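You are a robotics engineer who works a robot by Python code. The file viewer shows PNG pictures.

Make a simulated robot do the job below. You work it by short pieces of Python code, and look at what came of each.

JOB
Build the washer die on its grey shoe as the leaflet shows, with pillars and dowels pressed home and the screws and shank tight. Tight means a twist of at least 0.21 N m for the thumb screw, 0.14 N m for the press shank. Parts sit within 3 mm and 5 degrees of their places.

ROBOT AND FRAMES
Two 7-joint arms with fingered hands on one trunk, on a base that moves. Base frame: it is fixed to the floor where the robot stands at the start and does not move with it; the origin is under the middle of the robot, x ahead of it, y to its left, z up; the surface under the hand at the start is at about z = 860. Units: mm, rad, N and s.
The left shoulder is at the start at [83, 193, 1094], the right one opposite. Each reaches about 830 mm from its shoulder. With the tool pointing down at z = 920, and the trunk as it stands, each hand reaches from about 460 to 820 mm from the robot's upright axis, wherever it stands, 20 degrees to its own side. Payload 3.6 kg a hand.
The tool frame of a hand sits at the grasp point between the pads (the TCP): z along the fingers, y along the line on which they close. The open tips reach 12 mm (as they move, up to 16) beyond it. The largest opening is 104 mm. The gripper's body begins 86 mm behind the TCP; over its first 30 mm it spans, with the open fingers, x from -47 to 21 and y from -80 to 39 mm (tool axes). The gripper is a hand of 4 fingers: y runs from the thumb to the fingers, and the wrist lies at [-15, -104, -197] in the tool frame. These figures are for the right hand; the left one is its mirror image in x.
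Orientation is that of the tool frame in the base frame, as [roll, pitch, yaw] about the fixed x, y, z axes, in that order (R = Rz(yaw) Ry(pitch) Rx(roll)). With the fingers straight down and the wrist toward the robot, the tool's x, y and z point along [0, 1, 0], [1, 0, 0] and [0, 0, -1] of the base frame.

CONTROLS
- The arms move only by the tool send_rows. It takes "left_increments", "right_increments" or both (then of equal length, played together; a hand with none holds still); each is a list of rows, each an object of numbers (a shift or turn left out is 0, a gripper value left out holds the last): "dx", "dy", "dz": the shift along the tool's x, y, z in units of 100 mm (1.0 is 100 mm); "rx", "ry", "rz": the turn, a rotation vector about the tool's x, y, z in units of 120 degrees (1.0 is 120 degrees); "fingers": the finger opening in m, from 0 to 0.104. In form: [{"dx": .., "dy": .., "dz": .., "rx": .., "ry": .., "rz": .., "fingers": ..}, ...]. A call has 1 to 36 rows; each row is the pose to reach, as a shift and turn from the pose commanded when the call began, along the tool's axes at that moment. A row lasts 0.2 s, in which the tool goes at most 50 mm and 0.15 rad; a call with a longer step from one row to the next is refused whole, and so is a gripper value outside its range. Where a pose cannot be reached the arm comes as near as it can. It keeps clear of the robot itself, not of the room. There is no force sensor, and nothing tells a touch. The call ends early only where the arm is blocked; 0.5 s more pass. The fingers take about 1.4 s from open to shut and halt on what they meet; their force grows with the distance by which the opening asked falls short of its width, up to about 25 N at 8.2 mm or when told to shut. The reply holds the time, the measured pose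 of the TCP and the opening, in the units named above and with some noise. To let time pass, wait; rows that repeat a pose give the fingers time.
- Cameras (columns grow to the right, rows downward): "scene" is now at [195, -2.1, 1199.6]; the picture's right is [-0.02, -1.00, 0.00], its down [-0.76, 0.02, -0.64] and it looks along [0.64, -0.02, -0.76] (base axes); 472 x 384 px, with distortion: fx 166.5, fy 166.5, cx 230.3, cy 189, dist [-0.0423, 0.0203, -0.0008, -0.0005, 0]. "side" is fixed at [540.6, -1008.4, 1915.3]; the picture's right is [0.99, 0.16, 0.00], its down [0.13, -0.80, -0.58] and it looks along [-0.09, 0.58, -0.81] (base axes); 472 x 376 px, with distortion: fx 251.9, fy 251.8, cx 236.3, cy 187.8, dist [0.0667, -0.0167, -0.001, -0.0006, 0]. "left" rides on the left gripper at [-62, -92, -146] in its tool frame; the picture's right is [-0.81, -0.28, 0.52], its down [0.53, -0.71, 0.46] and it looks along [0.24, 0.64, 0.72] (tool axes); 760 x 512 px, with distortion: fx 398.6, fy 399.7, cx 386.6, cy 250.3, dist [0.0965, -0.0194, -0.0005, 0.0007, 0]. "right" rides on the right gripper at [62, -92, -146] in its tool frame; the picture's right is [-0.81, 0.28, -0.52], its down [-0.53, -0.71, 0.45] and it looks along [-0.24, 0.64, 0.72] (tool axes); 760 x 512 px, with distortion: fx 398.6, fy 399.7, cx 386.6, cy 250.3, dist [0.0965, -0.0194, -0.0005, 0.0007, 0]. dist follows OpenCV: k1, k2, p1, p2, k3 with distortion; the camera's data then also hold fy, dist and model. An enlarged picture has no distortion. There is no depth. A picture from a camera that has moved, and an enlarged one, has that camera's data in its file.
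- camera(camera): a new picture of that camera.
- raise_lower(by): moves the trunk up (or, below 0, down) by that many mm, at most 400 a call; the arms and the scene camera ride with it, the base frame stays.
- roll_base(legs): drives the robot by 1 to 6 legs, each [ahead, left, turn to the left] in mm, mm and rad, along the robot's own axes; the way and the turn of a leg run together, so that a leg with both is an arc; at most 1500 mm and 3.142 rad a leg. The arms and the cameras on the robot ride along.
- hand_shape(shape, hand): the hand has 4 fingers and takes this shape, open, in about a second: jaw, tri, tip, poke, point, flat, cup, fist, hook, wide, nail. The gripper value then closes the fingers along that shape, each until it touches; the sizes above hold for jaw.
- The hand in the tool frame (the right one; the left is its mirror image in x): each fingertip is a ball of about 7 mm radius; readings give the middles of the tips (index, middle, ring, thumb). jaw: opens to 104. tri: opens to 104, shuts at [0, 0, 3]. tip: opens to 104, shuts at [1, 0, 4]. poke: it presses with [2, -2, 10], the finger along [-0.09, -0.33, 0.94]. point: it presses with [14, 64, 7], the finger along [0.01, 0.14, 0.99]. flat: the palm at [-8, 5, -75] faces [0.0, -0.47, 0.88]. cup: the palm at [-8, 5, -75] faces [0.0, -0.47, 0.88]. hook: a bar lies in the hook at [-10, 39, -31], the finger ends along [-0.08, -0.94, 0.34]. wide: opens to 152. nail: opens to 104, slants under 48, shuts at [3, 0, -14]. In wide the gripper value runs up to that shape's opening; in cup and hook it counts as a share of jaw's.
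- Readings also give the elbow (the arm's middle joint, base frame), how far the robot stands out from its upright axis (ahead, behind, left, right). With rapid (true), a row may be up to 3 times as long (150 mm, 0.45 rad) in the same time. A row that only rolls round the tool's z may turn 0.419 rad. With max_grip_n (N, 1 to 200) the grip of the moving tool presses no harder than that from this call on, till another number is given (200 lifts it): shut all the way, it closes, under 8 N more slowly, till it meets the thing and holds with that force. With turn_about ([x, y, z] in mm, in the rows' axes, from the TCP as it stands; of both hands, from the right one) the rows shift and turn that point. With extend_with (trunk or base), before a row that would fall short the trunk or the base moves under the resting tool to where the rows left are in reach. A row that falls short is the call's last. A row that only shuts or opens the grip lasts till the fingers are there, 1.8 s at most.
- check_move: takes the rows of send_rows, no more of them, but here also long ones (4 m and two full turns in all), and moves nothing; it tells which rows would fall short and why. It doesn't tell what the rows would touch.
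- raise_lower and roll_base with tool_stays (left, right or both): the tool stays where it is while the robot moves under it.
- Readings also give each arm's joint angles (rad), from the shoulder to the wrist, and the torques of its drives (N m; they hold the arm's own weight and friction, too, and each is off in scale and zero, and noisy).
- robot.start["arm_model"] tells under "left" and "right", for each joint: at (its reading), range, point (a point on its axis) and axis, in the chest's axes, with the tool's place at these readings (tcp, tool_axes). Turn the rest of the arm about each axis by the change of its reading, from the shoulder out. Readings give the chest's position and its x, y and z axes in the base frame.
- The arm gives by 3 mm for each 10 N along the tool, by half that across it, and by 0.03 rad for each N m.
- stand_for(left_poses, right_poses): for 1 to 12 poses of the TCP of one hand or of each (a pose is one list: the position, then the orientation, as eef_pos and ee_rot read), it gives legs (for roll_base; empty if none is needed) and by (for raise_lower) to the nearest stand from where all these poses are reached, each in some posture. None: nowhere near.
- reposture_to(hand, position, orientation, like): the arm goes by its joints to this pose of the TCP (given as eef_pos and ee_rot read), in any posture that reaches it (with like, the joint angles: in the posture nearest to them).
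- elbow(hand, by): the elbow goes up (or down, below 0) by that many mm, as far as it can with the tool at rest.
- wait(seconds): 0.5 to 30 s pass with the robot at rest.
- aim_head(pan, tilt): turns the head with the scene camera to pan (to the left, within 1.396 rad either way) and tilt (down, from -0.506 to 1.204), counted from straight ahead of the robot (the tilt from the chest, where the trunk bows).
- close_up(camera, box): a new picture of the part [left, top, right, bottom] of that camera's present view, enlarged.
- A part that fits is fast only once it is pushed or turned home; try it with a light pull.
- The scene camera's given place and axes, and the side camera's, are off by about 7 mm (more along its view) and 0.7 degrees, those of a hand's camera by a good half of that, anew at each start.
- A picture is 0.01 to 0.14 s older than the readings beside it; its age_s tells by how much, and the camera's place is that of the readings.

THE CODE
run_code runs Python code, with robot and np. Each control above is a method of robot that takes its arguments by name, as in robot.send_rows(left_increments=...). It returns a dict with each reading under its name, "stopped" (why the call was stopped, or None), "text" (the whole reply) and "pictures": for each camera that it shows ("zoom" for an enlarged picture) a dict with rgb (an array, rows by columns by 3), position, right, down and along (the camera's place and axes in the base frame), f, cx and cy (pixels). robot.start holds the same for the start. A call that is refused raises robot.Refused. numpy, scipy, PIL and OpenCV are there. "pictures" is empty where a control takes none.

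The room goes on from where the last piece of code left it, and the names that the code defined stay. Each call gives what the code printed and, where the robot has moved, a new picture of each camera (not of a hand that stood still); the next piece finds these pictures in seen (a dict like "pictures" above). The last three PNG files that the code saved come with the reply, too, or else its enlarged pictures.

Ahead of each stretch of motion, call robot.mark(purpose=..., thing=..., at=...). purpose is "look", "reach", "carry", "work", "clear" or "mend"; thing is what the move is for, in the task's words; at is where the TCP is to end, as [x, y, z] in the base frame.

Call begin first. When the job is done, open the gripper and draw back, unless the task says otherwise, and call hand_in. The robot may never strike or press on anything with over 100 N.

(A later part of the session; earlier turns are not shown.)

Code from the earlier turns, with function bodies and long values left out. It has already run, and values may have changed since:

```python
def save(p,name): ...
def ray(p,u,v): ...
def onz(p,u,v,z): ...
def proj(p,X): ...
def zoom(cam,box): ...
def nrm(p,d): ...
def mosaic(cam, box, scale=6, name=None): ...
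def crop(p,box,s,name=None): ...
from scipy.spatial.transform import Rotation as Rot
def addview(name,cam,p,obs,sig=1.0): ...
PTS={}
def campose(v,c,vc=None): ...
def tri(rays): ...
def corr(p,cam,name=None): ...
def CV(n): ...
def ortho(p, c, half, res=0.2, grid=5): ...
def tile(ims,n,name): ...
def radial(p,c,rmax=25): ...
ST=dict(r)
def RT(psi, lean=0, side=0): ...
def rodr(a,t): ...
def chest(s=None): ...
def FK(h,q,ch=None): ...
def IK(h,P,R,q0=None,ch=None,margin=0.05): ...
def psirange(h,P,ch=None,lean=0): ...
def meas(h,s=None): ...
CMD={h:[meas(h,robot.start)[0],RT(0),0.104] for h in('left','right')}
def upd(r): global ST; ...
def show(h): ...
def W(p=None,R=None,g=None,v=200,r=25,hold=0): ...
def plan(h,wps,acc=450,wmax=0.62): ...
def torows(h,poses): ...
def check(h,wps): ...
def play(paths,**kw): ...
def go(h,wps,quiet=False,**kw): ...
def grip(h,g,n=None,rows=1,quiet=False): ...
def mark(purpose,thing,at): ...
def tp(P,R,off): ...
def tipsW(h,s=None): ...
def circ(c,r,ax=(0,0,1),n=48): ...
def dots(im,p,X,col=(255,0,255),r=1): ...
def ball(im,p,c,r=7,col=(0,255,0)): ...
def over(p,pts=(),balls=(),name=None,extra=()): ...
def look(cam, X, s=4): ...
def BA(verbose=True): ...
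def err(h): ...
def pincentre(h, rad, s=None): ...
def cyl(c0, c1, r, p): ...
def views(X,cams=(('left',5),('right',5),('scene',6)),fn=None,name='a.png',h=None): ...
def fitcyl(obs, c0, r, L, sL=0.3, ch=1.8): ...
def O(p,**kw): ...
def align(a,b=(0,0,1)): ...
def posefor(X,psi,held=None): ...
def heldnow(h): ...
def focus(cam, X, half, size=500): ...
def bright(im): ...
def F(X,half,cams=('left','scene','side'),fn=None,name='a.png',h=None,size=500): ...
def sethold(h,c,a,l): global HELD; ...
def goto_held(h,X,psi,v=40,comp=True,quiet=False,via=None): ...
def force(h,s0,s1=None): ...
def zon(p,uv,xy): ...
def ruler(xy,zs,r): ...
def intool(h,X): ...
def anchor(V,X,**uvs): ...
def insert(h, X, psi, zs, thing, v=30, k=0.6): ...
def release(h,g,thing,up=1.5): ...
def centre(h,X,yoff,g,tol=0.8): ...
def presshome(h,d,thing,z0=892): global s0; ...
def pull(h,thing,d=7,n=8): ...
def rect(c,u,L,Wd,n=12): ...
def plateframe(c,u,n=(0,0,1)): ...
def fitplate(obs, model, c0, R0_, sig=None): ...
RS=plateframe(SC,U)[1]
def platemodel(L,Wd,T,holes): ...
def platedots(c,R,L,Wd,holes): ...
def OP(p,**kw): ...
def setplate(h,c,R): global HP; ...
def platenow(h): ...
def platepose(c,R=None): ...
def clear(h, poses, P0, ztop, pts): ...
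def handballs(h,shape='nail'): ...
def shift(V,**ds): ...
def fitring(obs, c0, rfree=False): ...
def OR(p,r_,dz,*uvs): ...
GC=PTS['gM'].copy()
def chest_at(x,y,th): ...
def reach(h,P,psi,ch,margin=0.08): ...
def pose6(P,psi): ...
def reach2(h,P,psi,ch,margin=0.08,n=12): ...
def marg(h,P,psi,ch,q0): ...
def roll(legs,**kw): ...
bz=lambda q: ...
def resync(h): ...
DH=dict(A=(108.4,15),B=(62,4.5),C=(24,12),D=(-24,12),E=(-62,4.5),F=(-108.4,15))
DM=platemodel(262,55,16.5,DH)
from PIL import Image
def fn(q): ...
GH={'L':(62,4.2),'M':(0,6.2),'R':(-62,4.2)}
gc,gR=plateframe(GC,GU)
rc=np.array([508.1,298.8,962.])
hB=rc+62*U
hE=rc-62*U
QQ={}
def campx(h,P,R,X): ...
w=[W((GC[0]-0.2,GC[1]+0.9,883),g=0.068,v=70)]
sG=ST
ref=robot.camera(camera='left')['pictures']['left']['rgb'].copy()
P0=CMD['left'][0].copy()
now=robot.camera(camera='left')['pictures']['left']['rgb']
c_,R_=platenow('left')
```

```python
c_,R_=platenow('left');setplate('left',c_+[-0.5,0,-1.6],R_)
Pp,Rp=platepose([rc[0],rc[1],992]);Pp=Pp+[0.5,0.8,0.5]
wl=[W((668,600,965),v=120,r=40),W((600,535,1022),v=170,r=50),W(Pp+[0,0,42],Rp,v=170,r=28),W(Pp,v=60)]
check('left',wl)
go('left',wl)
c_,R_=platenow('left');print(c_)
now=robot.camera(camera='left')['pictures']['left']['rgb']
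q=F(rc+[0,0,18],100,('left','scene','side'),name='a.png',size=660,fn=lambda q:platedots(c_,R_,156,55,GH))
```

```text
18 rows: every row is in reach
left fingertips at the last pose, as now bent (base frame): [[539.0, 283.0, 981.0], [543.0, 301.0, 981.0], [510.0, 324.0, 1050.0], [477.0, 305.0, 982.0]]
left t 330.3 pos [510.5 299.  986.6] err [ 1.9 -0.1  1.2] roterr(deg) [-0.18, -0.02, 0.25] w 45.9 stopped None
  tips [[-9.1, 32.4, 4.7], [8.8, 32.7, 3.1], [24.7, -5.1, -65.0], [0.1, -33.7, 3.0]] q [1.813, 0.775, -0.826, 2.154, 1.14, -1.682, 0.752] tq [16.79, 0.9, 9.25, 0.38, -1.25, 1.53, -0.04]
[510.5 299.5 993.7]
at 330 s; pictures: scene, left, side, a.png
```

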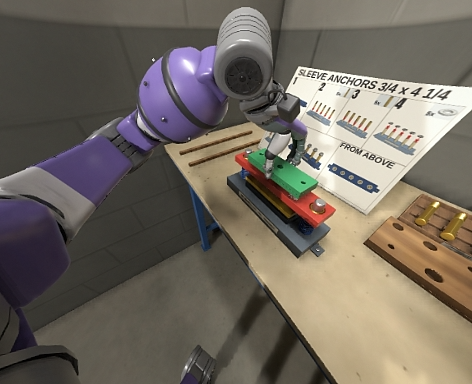

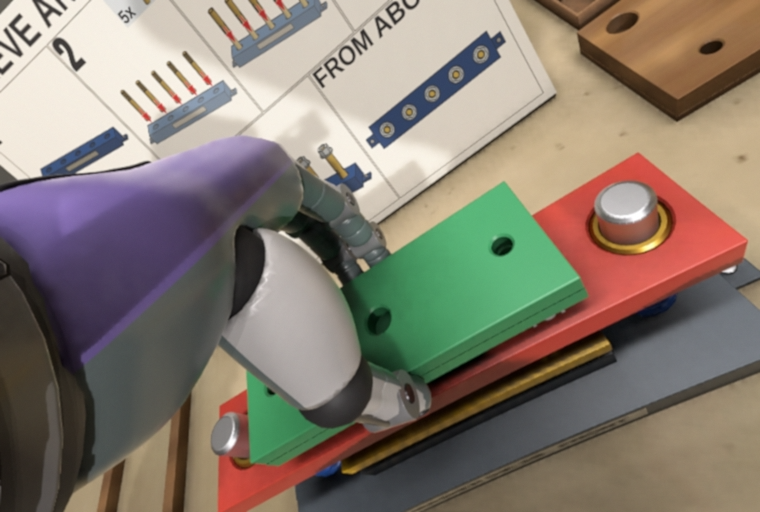

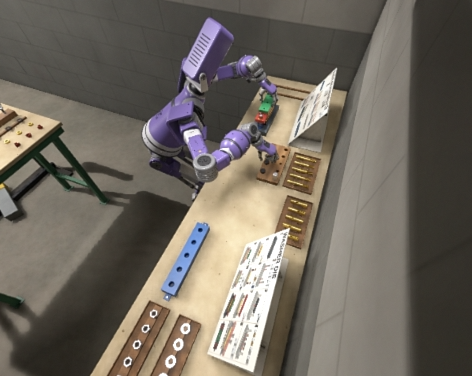

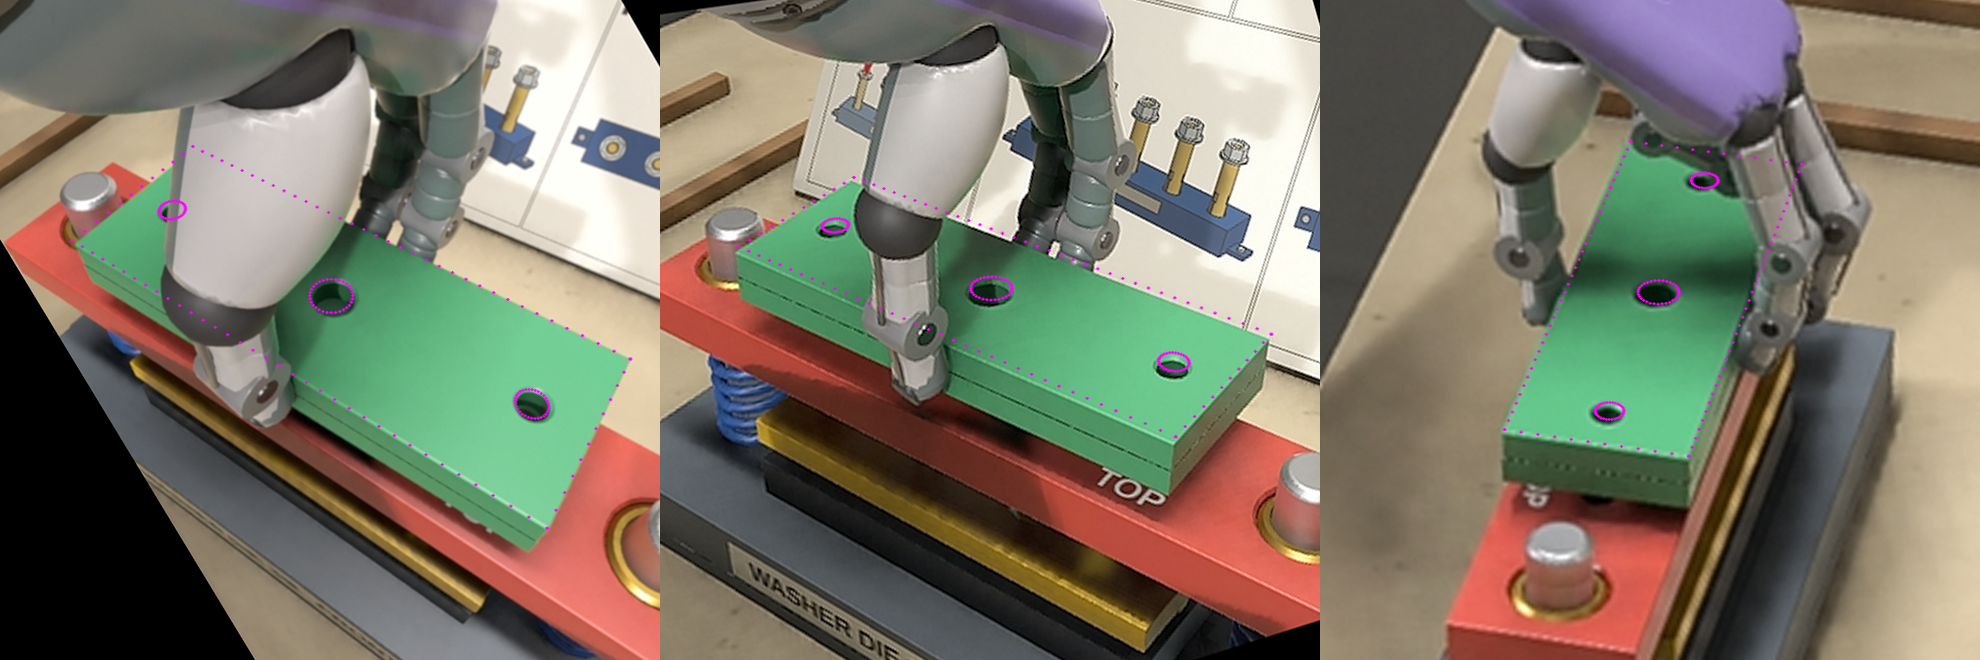

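```python
GM=platemodel(156,55,18,GH)
def feats(c,R,names,cams,half=14,size=280,name='a.png',model=GM,hol=GH):
    ims=[];Q={}
    for cam in cams:
        for k in names:
            Xq=c+R@model[k];qq=focus(cam,Xq,half,size);Q[cam,k]=qq;im=bright(qq['rgb'])
            if k in hol: dots(im,qq,circ(Xq,hol[k][1]+1,R[:,2],24),r=0.8)
            else: dots(im,qq,[Xq],r=1.5)
            ims.append(im)
    tile(ims,len(names),name);return Q
Qg=feats(c_,R_,['L','M','R','FL','FR','BR','FRb'],['scene','side','left'])
RM=platemodel(272.6,55,17,DH)
print({k:np.round(v,1) for k,v in DM.items()})
```

```text
{'A': array([108.4,   0. ,   0. ]), 'B': array([62.,  0.,  0.]), 'C': array([24.,  0.,  0.]), 'D': array([-24.,   0.,   0.]), 'E': array([-62.,   0.,   0.]), 'F': array([-108.4,    0. ,    0. ]), 'FL': array([131. ,  27.5,   0. ]), 'FLb': array([131. ,  27.5, -16.5]), 'FR': array([-131. ,   27.5,    0. ]), 'FRb': array([-131. ,   27.5,  -16.5]), 'BL': array([131. , -27.5,   0. ]), 'BLb': array([131. , -27.5, -16.5]), 'BR': array([-131. ,  -27.5,    0. ]), 'BRb': array([-131. ,  -27.5,  -16.5])}
at 330 s; pictures: a.png
```

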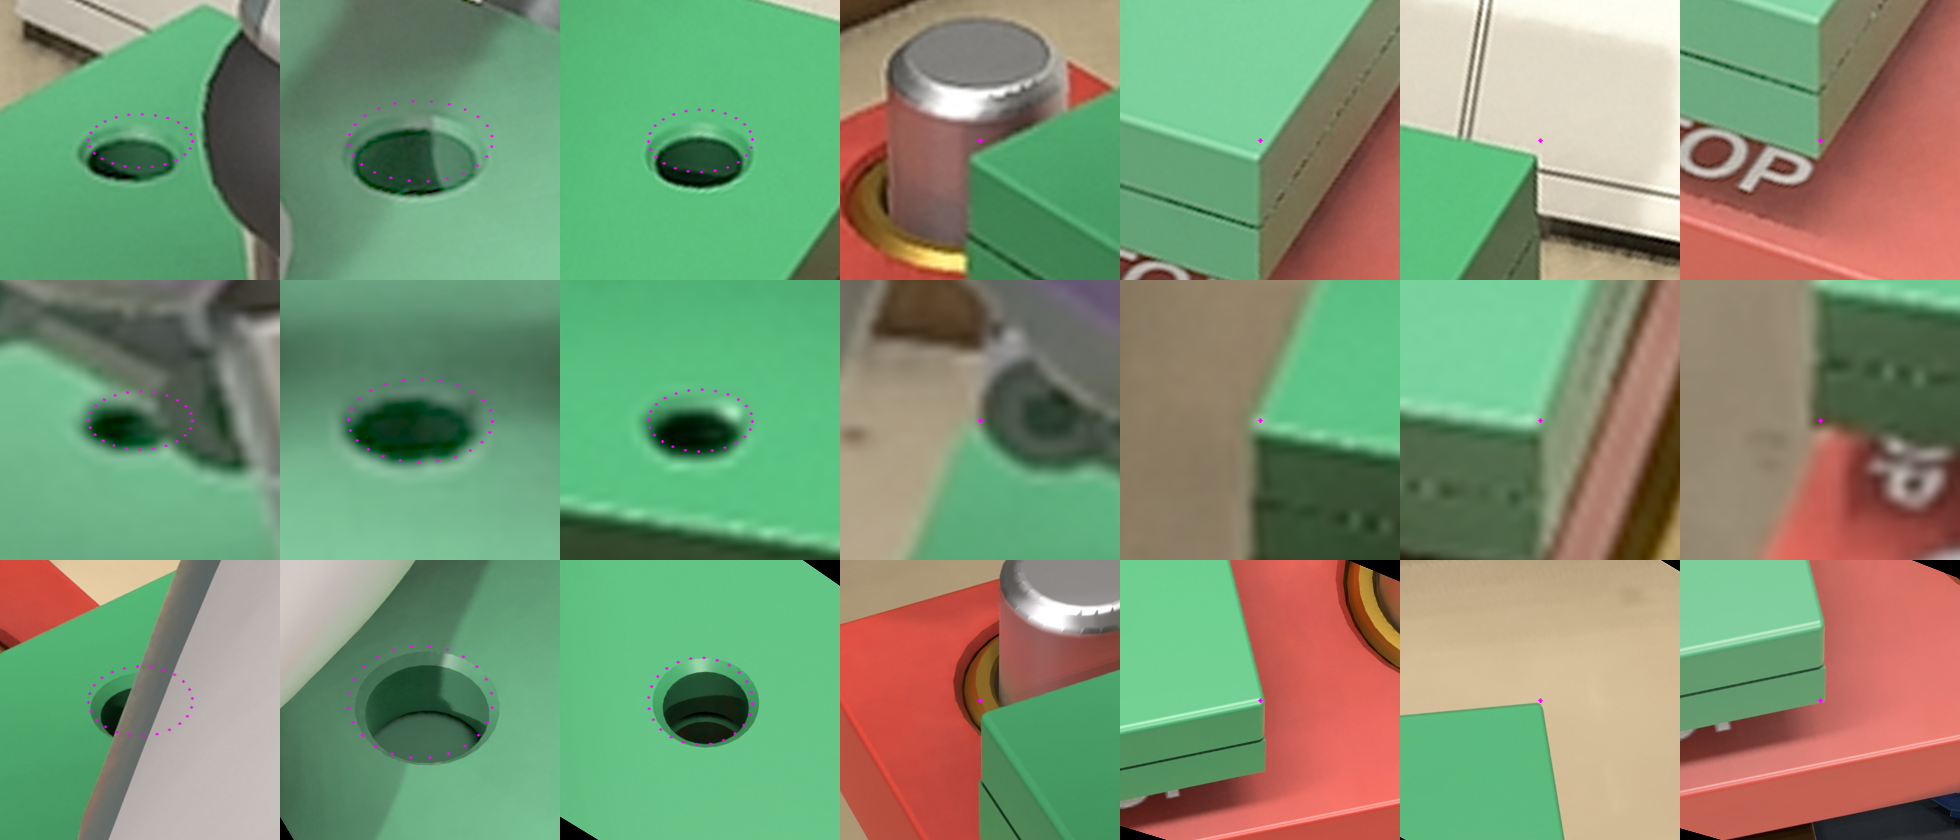

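```python
og={'scene':dict(L=(131,152),M=(136,153),R=(139,155),FL=(131,157),FR=(138,157),BR=(136,157),FRb=(138,158)),
'side':dict(M=(136,145),R=(137,145),FR=(133,146),BR=(139,144),FRb=(131,143)),
'left':dict(M=(146,147),R=(145,143),FL=(142,153),FR=(143,141),BR=(141,143),FRb=(146,142))}
obsg=[(Qg[c,k],k,uv) for c in og for k,uv in og[c].items()]
gc2,gR2=fitplate(obsg,GM,c_,R_)
DM['PR']=np.array([-108.4,0,19.]);DM['PL']=np.array([108.4,0,19.])
Qr=feats(rc,RS,['FL','FLb','FR','FRb','BR','PL','PR'],['scene','side','left'],model=DM,hol={'PL':(0,7.3),'PR':(0,7.3)})
```

```text
centre [509.9 299.5 992.7] rot vs shoe (about u, toward robot, z) deg [-0.11, 0.33, 0.33] res [0.6 0.2 0.5 0.6 0.8 0.9 0.9 0.4 0.3 0.3 0.4 0.6 0.9 0.7 0.7 0.6 0.6 0.5]
at 330 s; pictures: a.png
```

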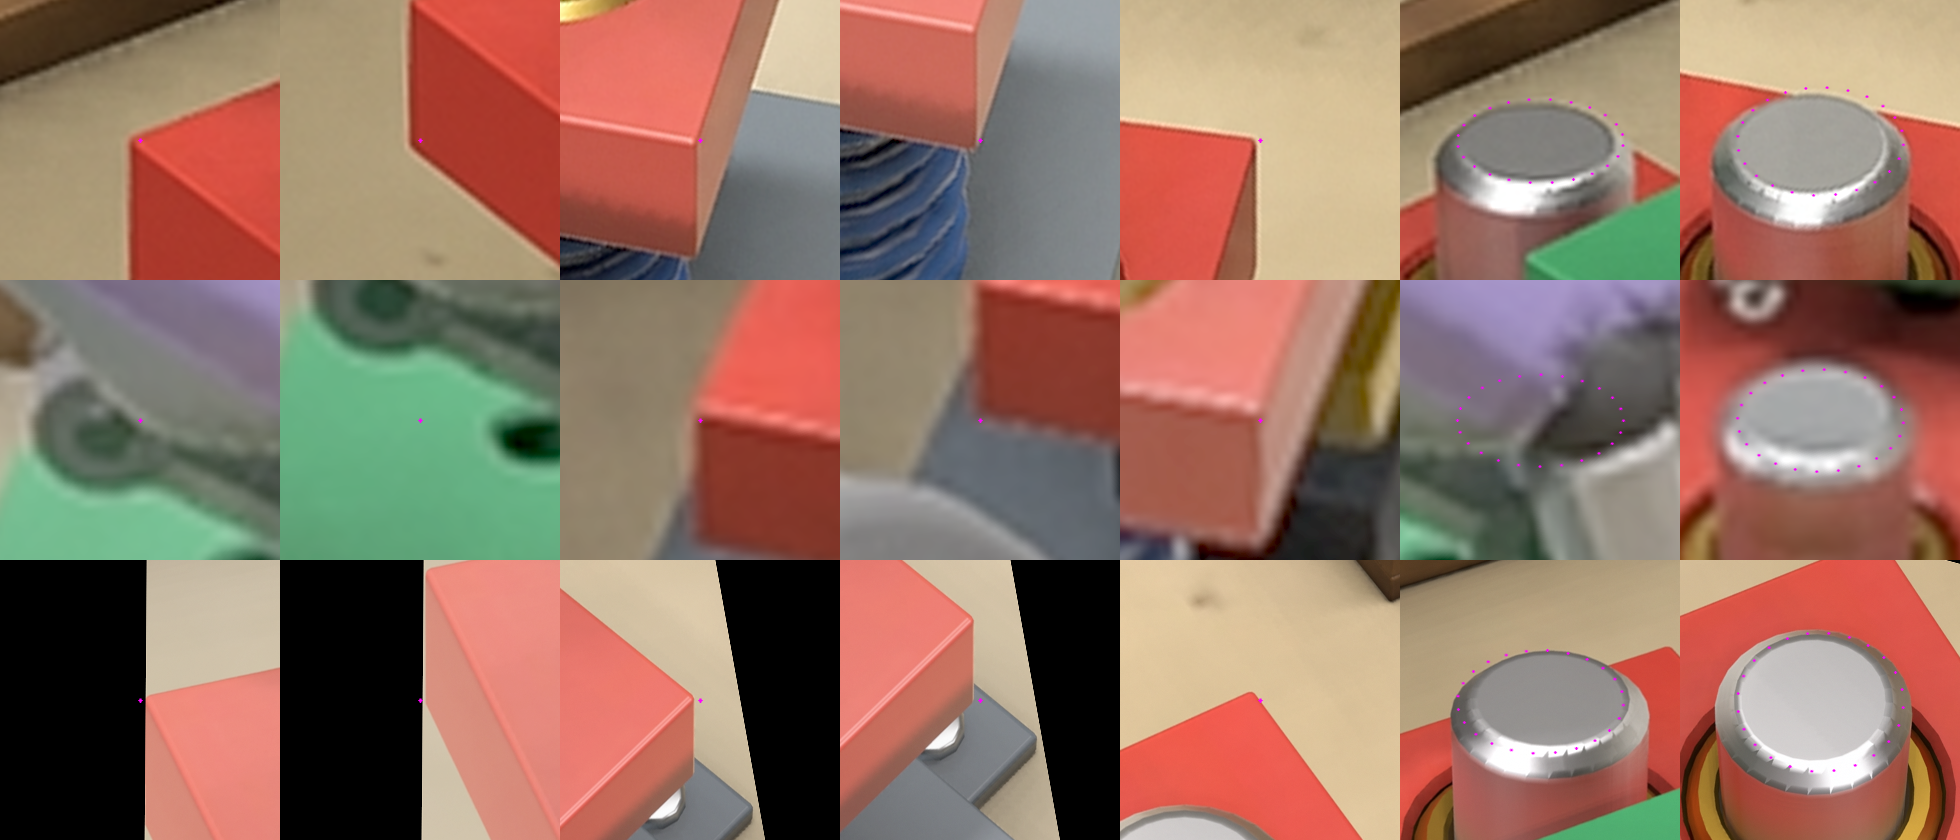

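```python
orr={'scene':dict(FL=(130,139),FLb=(128,146),FR=(136,140),FRb=(135,149),BR=(135,140)),
'side':dict(FR=(135,131),FRb=(135,140),BR=(140,131)),
'left':dict(FL=(146,136),FR=(134,136),FRb=(134,135),BR=(132,131))}
obsr=[(Qr[c,k],k,uv) for c in orr for k,uv in orr[c].items()]+[(QQ['B','scene'],'B',(190,197)),(QQ['E','scene'],'E',(196,197))]
rc2,rR2=fitplate(obsr,DM,rc,RS)
print('green - red',gc2-rc2,'in shoe frame',RS.T@(gc2-rc2))
# scene + side only
gc3,gR3=fitplate([o for o in obsg if o[0] not in []] if False else [(Qg[c,k],k,uv) for c in ('scene','side') for k,uv in og[c].items()],GM,c_,R_)
rc3,rR3=fitplate([(Qr[c,k],k,uv) for c in ('scene','side') for k,uv in orr[c].items()]+obsr[-2:],DM,rc,RS)
print('green - red',gc3-rc3)
```

```text
centre [507.9 299.3 962.2] rot vs shoe (about u, toward robot, z) deg [-0.22, 0.1, 0.07] res [0.5 0.9 0.2 1.1 0.4 0.6 0.7 0.2 1.2 0.7 0.7 1.  0.2 0.2]
green - red [ 2.   0.3 30.5] in shoe frame [ 0.7 -1.9 30.5]
centre [509.7 299.9 992.5] rot vs shoe (about u, toward robot, z) deg [-0.05, 0.19, 0.38] res [0.2 0.2 0.4 0.3 0.5 0.4 0.6 0.5 0.4 0.2 0.6 0.6]
centre [507.4 299.3 962.3] rot vs shoe (about u, toward robot, z) deg [-0.3, 0.03, 0.12] res [0.2 0.5 0.2 0.8 0.1 0.5 0.4 0.5 0.3 0.4]
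green - red [ 2.3  0.6 30.2]
at 330 s; pictures: none, as the robot has not moved
```

```python
setplate('left',gc2,gR2)
Pm0=meas('left')[0].copy();want=Pm0+[-2.1,-0.4,0]
P0,R0=CMD['left'][0].copy(),CMD['left'][1].copy()
Q=Rot.from_matrix(rR2@gR2.T).as_matrix()
go('left',[W(P0+[-1.6,-0.4,-2.5],Q@R0,v=15)])
print(want-meas('left')[0])
c_,R_=platenow('left');print(c_-rc2)
Qg=feats(c_,R_,['L','M','R','FL','FR','BR','FRb'],['scene','side','left'])
```

```text
left t 330.9 pos [509.1 298.7 982.8] err [ 2.1  0.  -0.1] roterr(deg) [-0.29, 0.29, 0.06] w 45.9 stopped None
  tips [[-9.1, 32.4, 4.7], [8.8, 32.7, 3.1], [24.7, -5.1, -65.0], [0.1, -33.7, 3.0]] q [1.805, 0.78, -0.826, 2.162, 1.14, -1.676, 0.747] tq [16.64, 1.54, 9.65, 0.36, -1.16, 1.63, 0.03]
[-0.7 -0.1  3.8]
[ 0.7 -0.1 26.7]
at 331 s; pictures: scene, left, side, a.png
```

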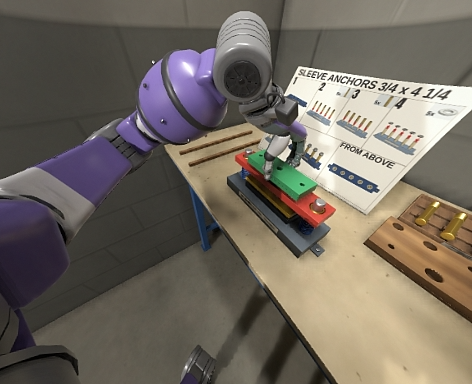

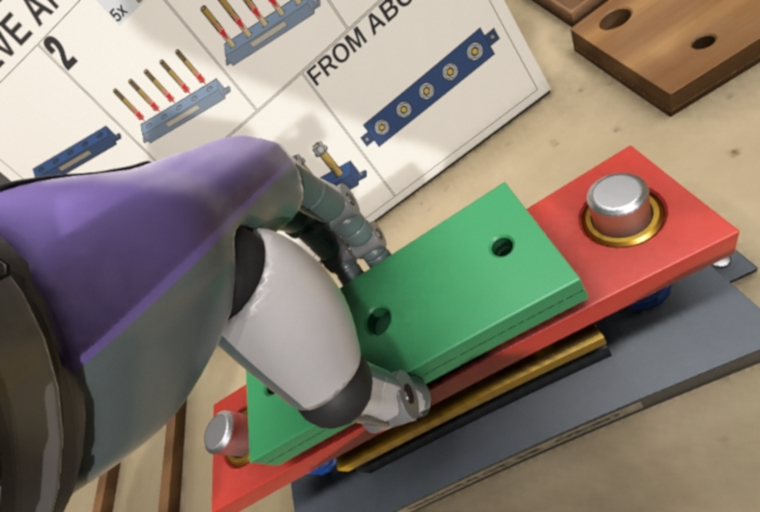

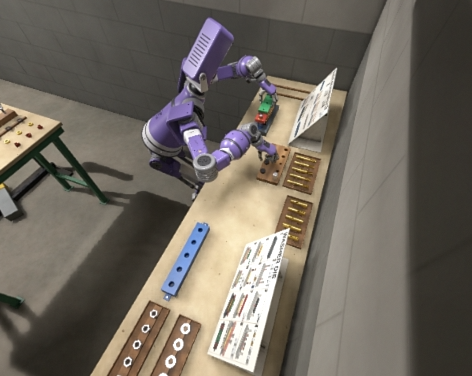

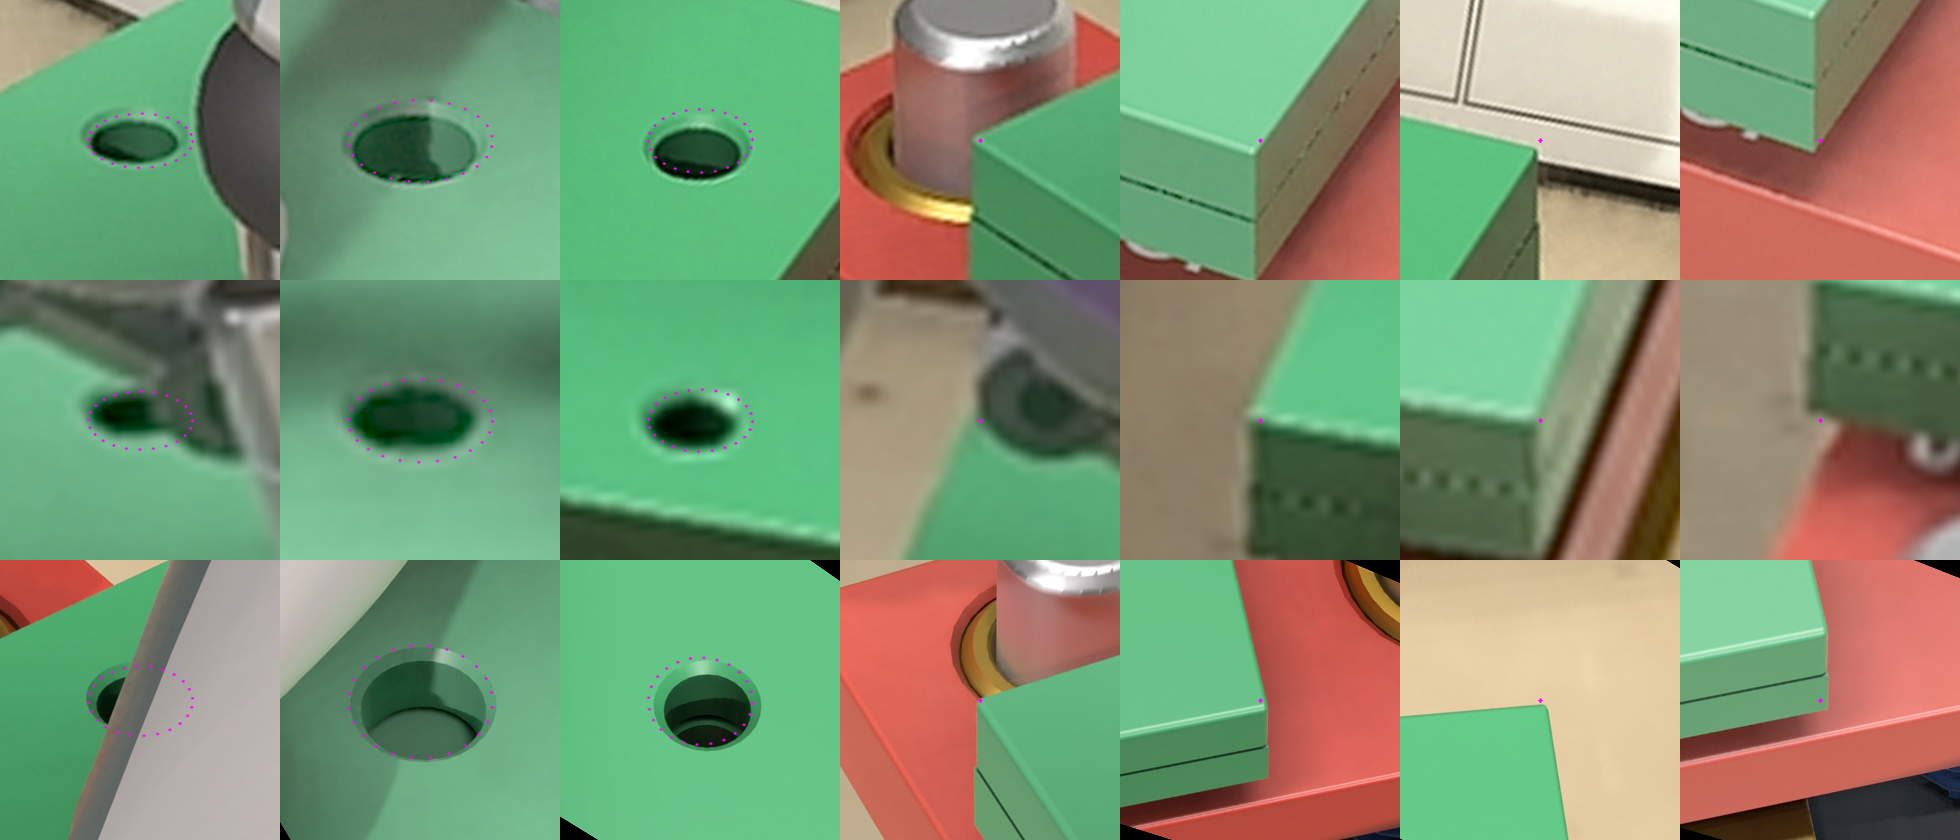

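```python
s0=ST;P0=CMD['left'][0].copy()
go('left',[W(P0+[-0.2,0,-11.5],v=15)])
print(force('left',s0));c_,R_=platenow('left');print(c_-rc2)
Qg=feats(rc2+[0,0,18],rR2,['L','M','R','FL','FR','BR','FRb'],['scene','side','left'])
q=F(rc+[0,0,10],100,('left','scene','side'),name='b.png',size=660)
```

```text
left t 332.1 pos [509.8 299.2 978.1] err [3.  0.5 6.7] roterr(deg) [0.03, -0.37, 0.05] w 42.7 stopped None
  tips [[-9.4, 28.5, 4.1], [8.6, 28.6, 3.7], [24.7, -5.1, -65.0], [0.8, -30.0, 3.3]] q [1.787, 0.787, -0.831, 2.176, 1.115, -1.662, 0.75] tq [11.52, 1.63, 4.82, 0.41, -0.28, 0.0, -0.2]
[ -2.1  -0.1 -12.5]
[ 1.3  0.4 22. ]
at 332 s; pictures: scene, left, side, a.png, b.png
```

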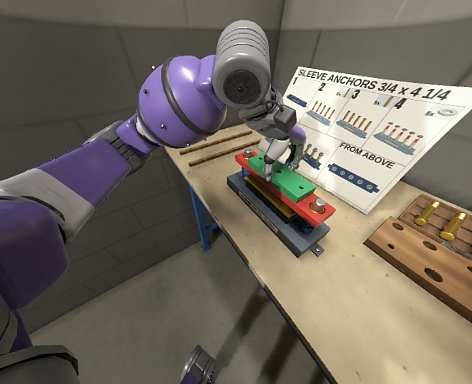

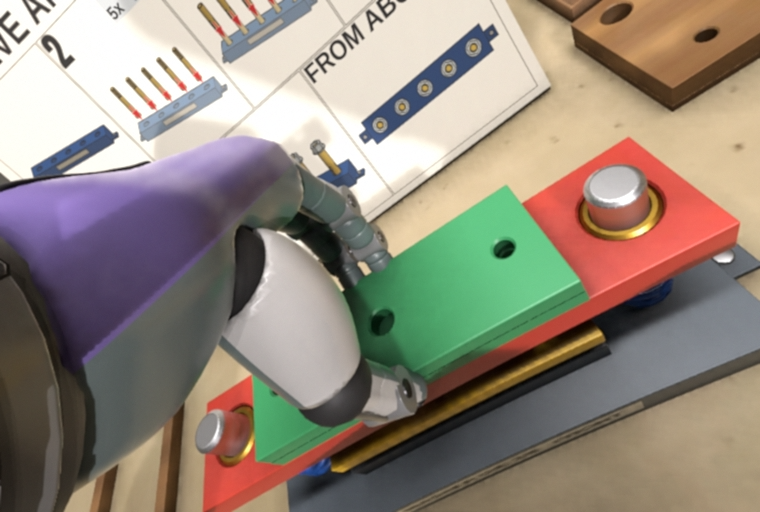

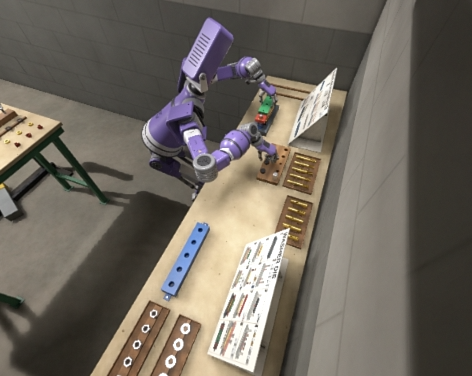

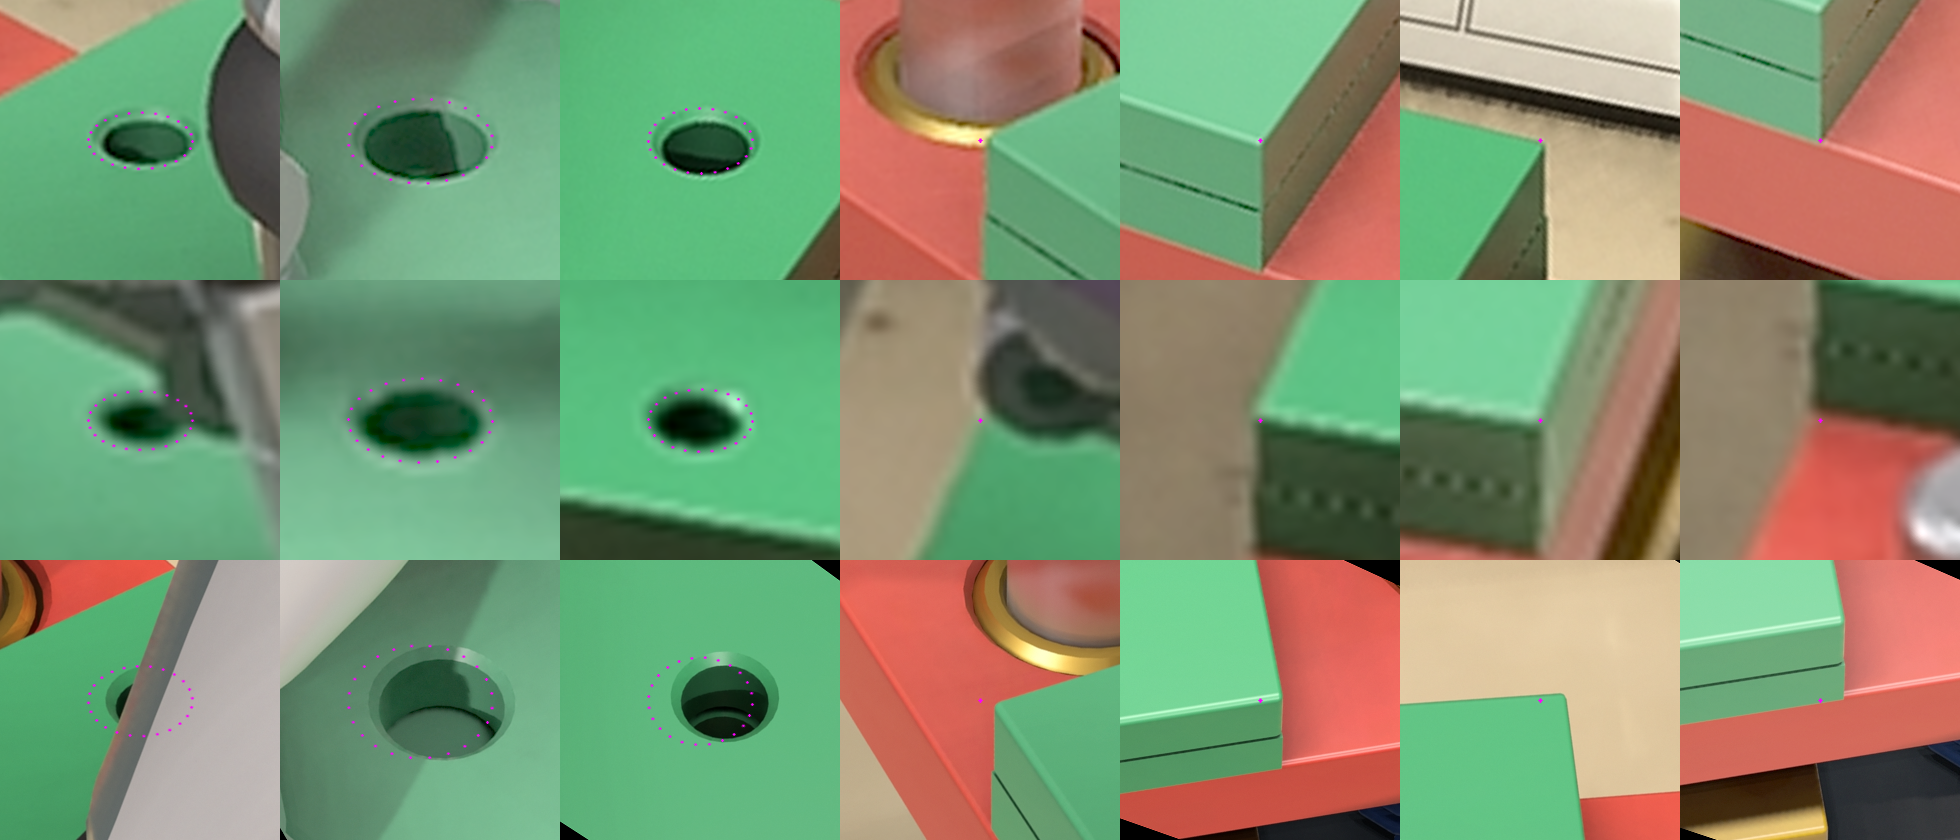

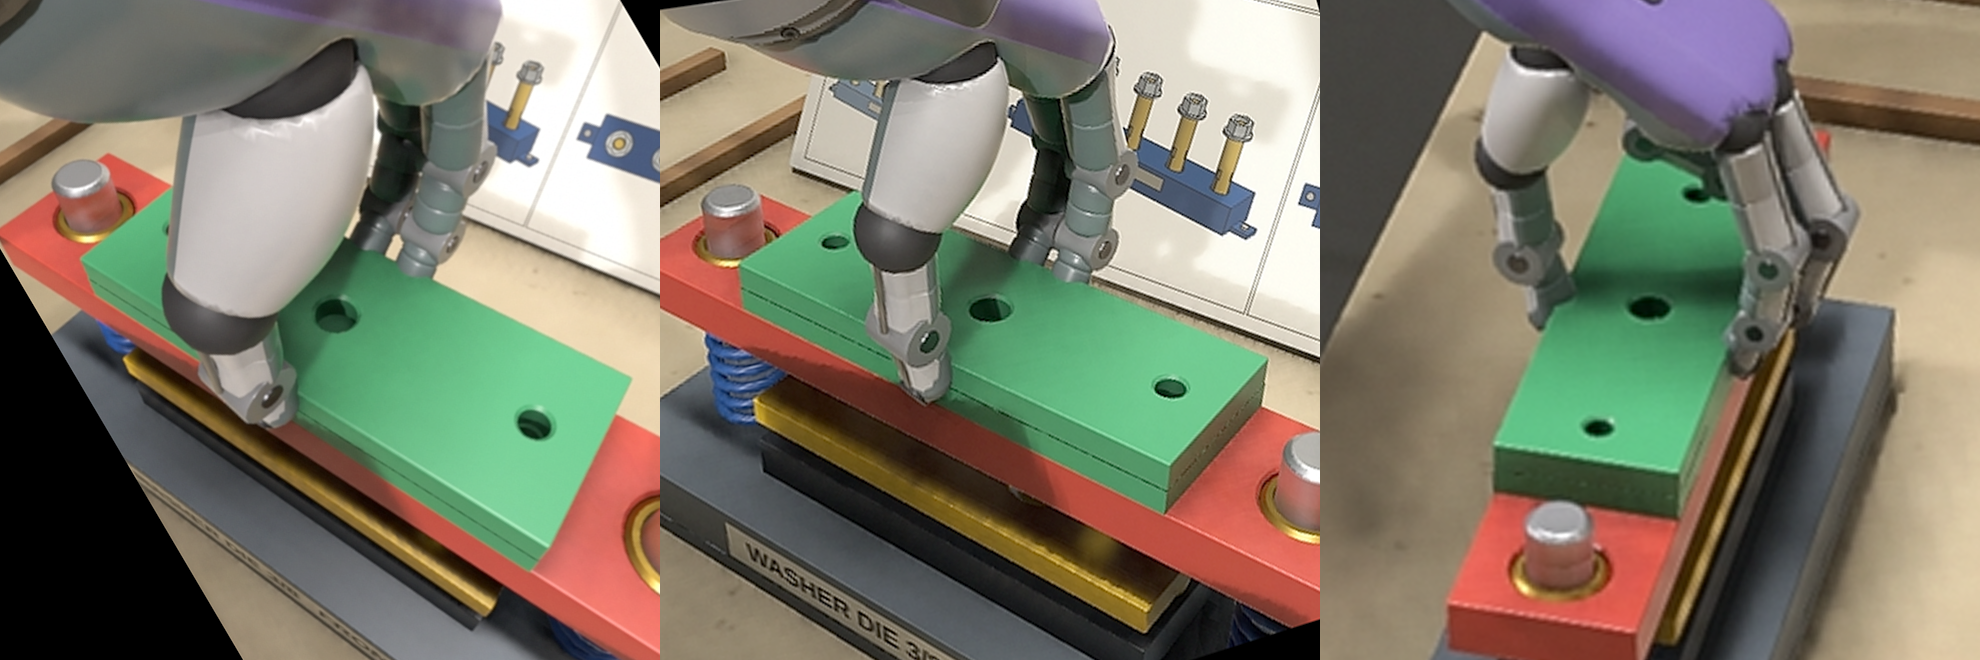

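```python
Pm=meas('left')[0];R0=CMD['left'][1]
wait_L=np.array([455,570,1030.]);Rw=RT(-45,12)
print(campx('left',wait_L,Rw,hB+[0,0,20]),campx('left',wait_L,Rw,hE+[0,0,20]))
mark('clear','green plate',wait_L)
play({'left':[(Pm+[-1.5,0,-1.5],R0,0.060),(Pm+[-1.5,0,0.5],R0,0.072)]})
wl=[W(Pm+[-1.5,3,45],v=130,r=25),W((485,440,1040),RT(-28,5),g=0.056,v=210,r=60),W(wait_L,Rw,g=0.046,v=200)]
go('left',wl)
Qg=feats(rc2+[0,0,18],rR2,['L','M','R','FL','FR','BR','FRb'],['scene','side','left'])
q=F(PTS['sc1']-[0,0,10],30,('right','side'),name='b.png',size=700,h='right',fn=lambda q:[circ(PTS['sc1'],14),circ(PTS['sc1']-[0,0,12],14)])
```

```text
(array([ 326.,  611., 1154.]), array([478., 120.])) (array([ 326.,  611., 1154.]), array([553.,  24.]))
left t 336.1 pos [ 454.9  568.6 1028.1] err [-0.1 -1.4 -1.9] roterr(deg) [0.03, -0.37, -0.02] w 45.6 stopped None
  tips [[-9.1, 30.3, 5.0], [8.1, 30.0, 4.7], [25.3, -6.5, -55.4], [0.3, -31.5, 2.3]] q [1.499, 1.312, -0.356, 1.491, 1.998, -1.536, -0.766] tq [9.62, 8.77, 5.83, 1.67, 0.49, 0.53, -0.02]
at 336 s; pictures: scene, left, side, a.png, b.png
```

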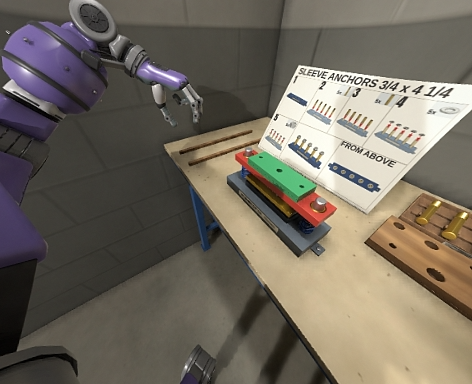

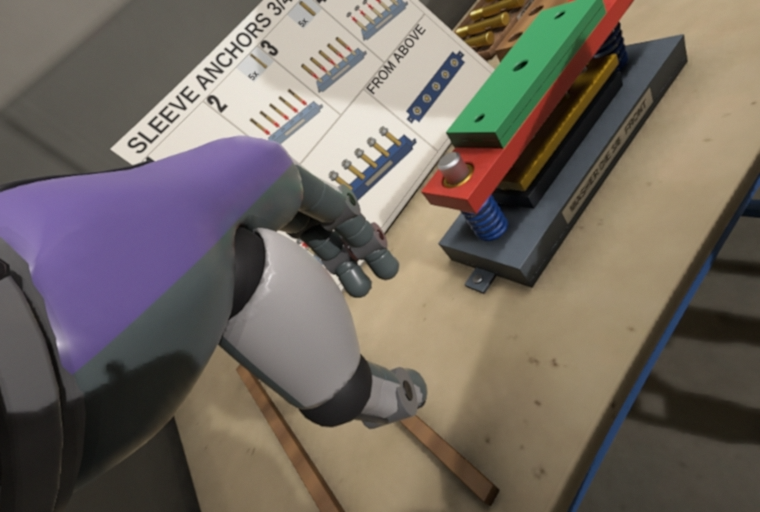

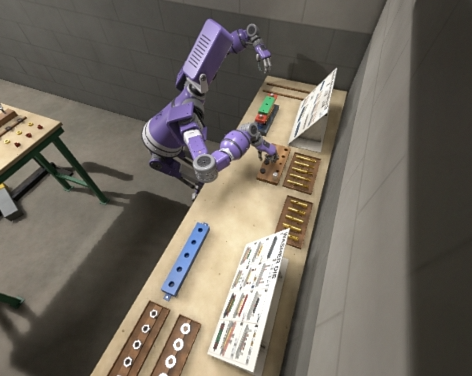

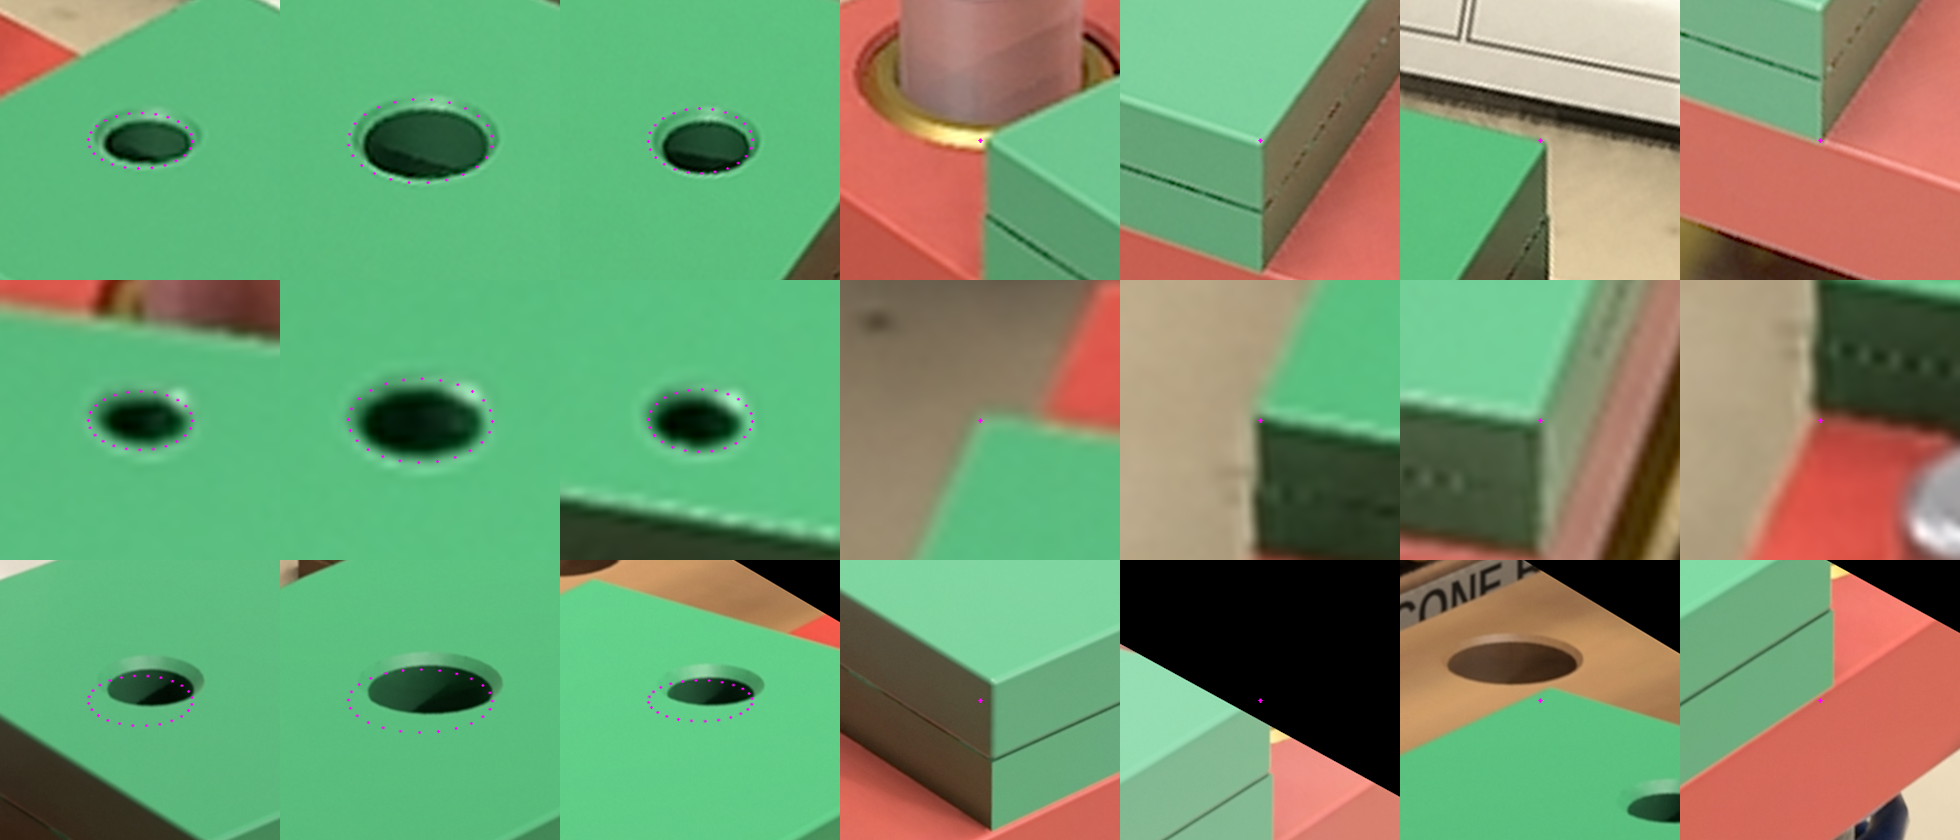

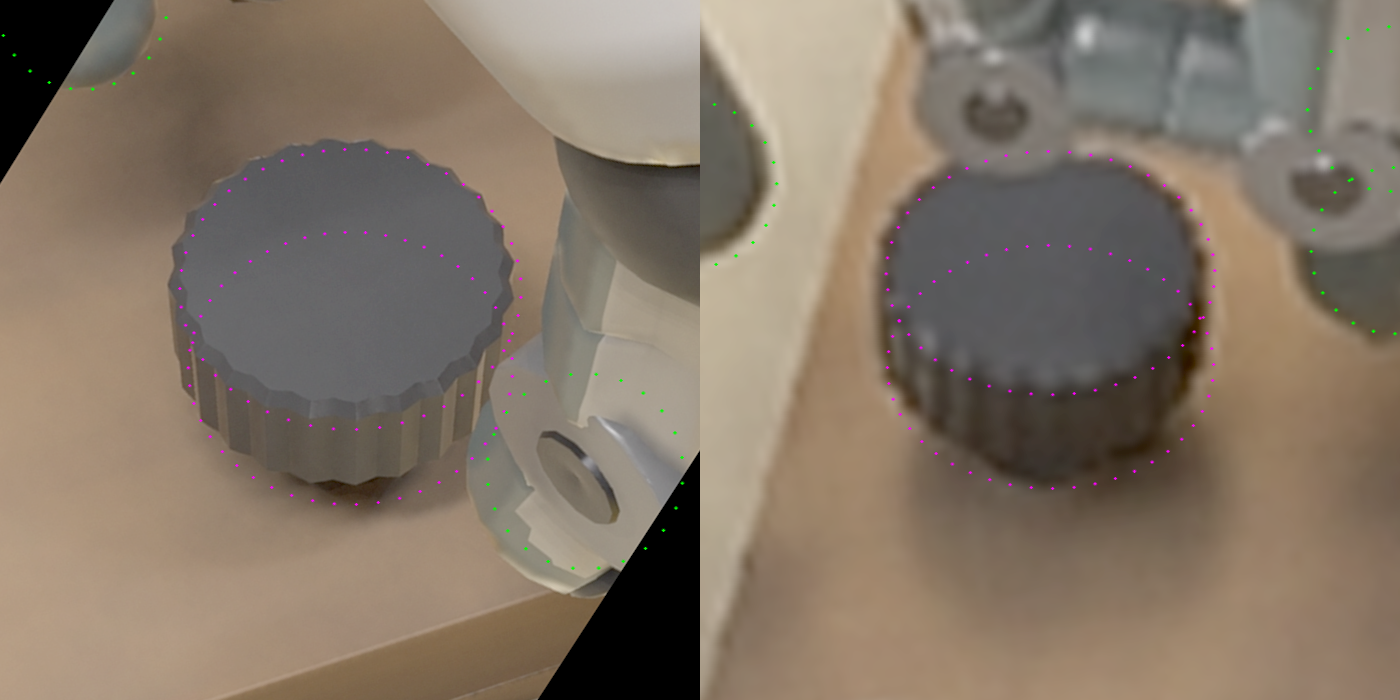

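```python
gc4,gR4=fitplate([(Qg['scene','L'],'L',(147,141)),(Qg['scene','M'],'M',(146,141)),(Qg['scene','R'],'R',(146,142)),(Qg['side','L'],'L',(143,141)),(Qg['side','M'],'M',(143,142)),(Qg['side','R'],'R',(139,141)),(Qg['scene','FR'],'FR',(143,141)),(Qg['side','BR'],'BR',(142,141)),(Qg['scene','BR'],'BR',(145,142)),(Qg['side','FR'],'FR',(137,141))],GM,rc2+[0,0,18],rR2)
for k,n_ in(('L','gB'),('M','gC'),('R','gE')): PTS[n_]=gc4+gR4@GM[k];print(n_,PTS[n_])
mark('reach','thumb screw',[551,-87,902.5])
go('right',[W((552.3,-84.7,902),g=0.038,v=55)])
q=F(PTS['sc1']-[0,0,5],30,('right','side'),name='b.png',size=500,h='right',fn=lambda q:[circ(PTS['sc1'],14),circ(PTS['sc1']-[0,0,10],14)])
```

```text
centre [508.  298.8 980.3] rot vs shoe (about u, toward robot, z) deg [-0.23, 0.11, -0.11] res [0.1 0.1 0.2 0.2 0.2 0.1 0.1 0.4 0.1 0.2]
gB [521.4 359.3 980.2]
gC [508.  298.8 980.3]
gE [494.7 238.2 980.4]
right t 337.0 pos [550.7 -88.4 903.1] err [-1.6 -3.7  1.1] roterr(deg) [-0.17, -0.21, 0.24] w 37.8 stopped None
  tips [[9.1, 24.4, 4.6], [-8.5, 26.3, 3.5], [-24.9, -6.9, -56.3], [-0.5, -26.0, 3.3]] q [2.419, 1.354, -1.812, 2.342, -2.129, 1.306, -1.897] tq [9.25, -2.06, 6.44, -0.62, -0.66, -0.28, 0.08]
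at 337 s; pictures: scene, right, side, b.png
```

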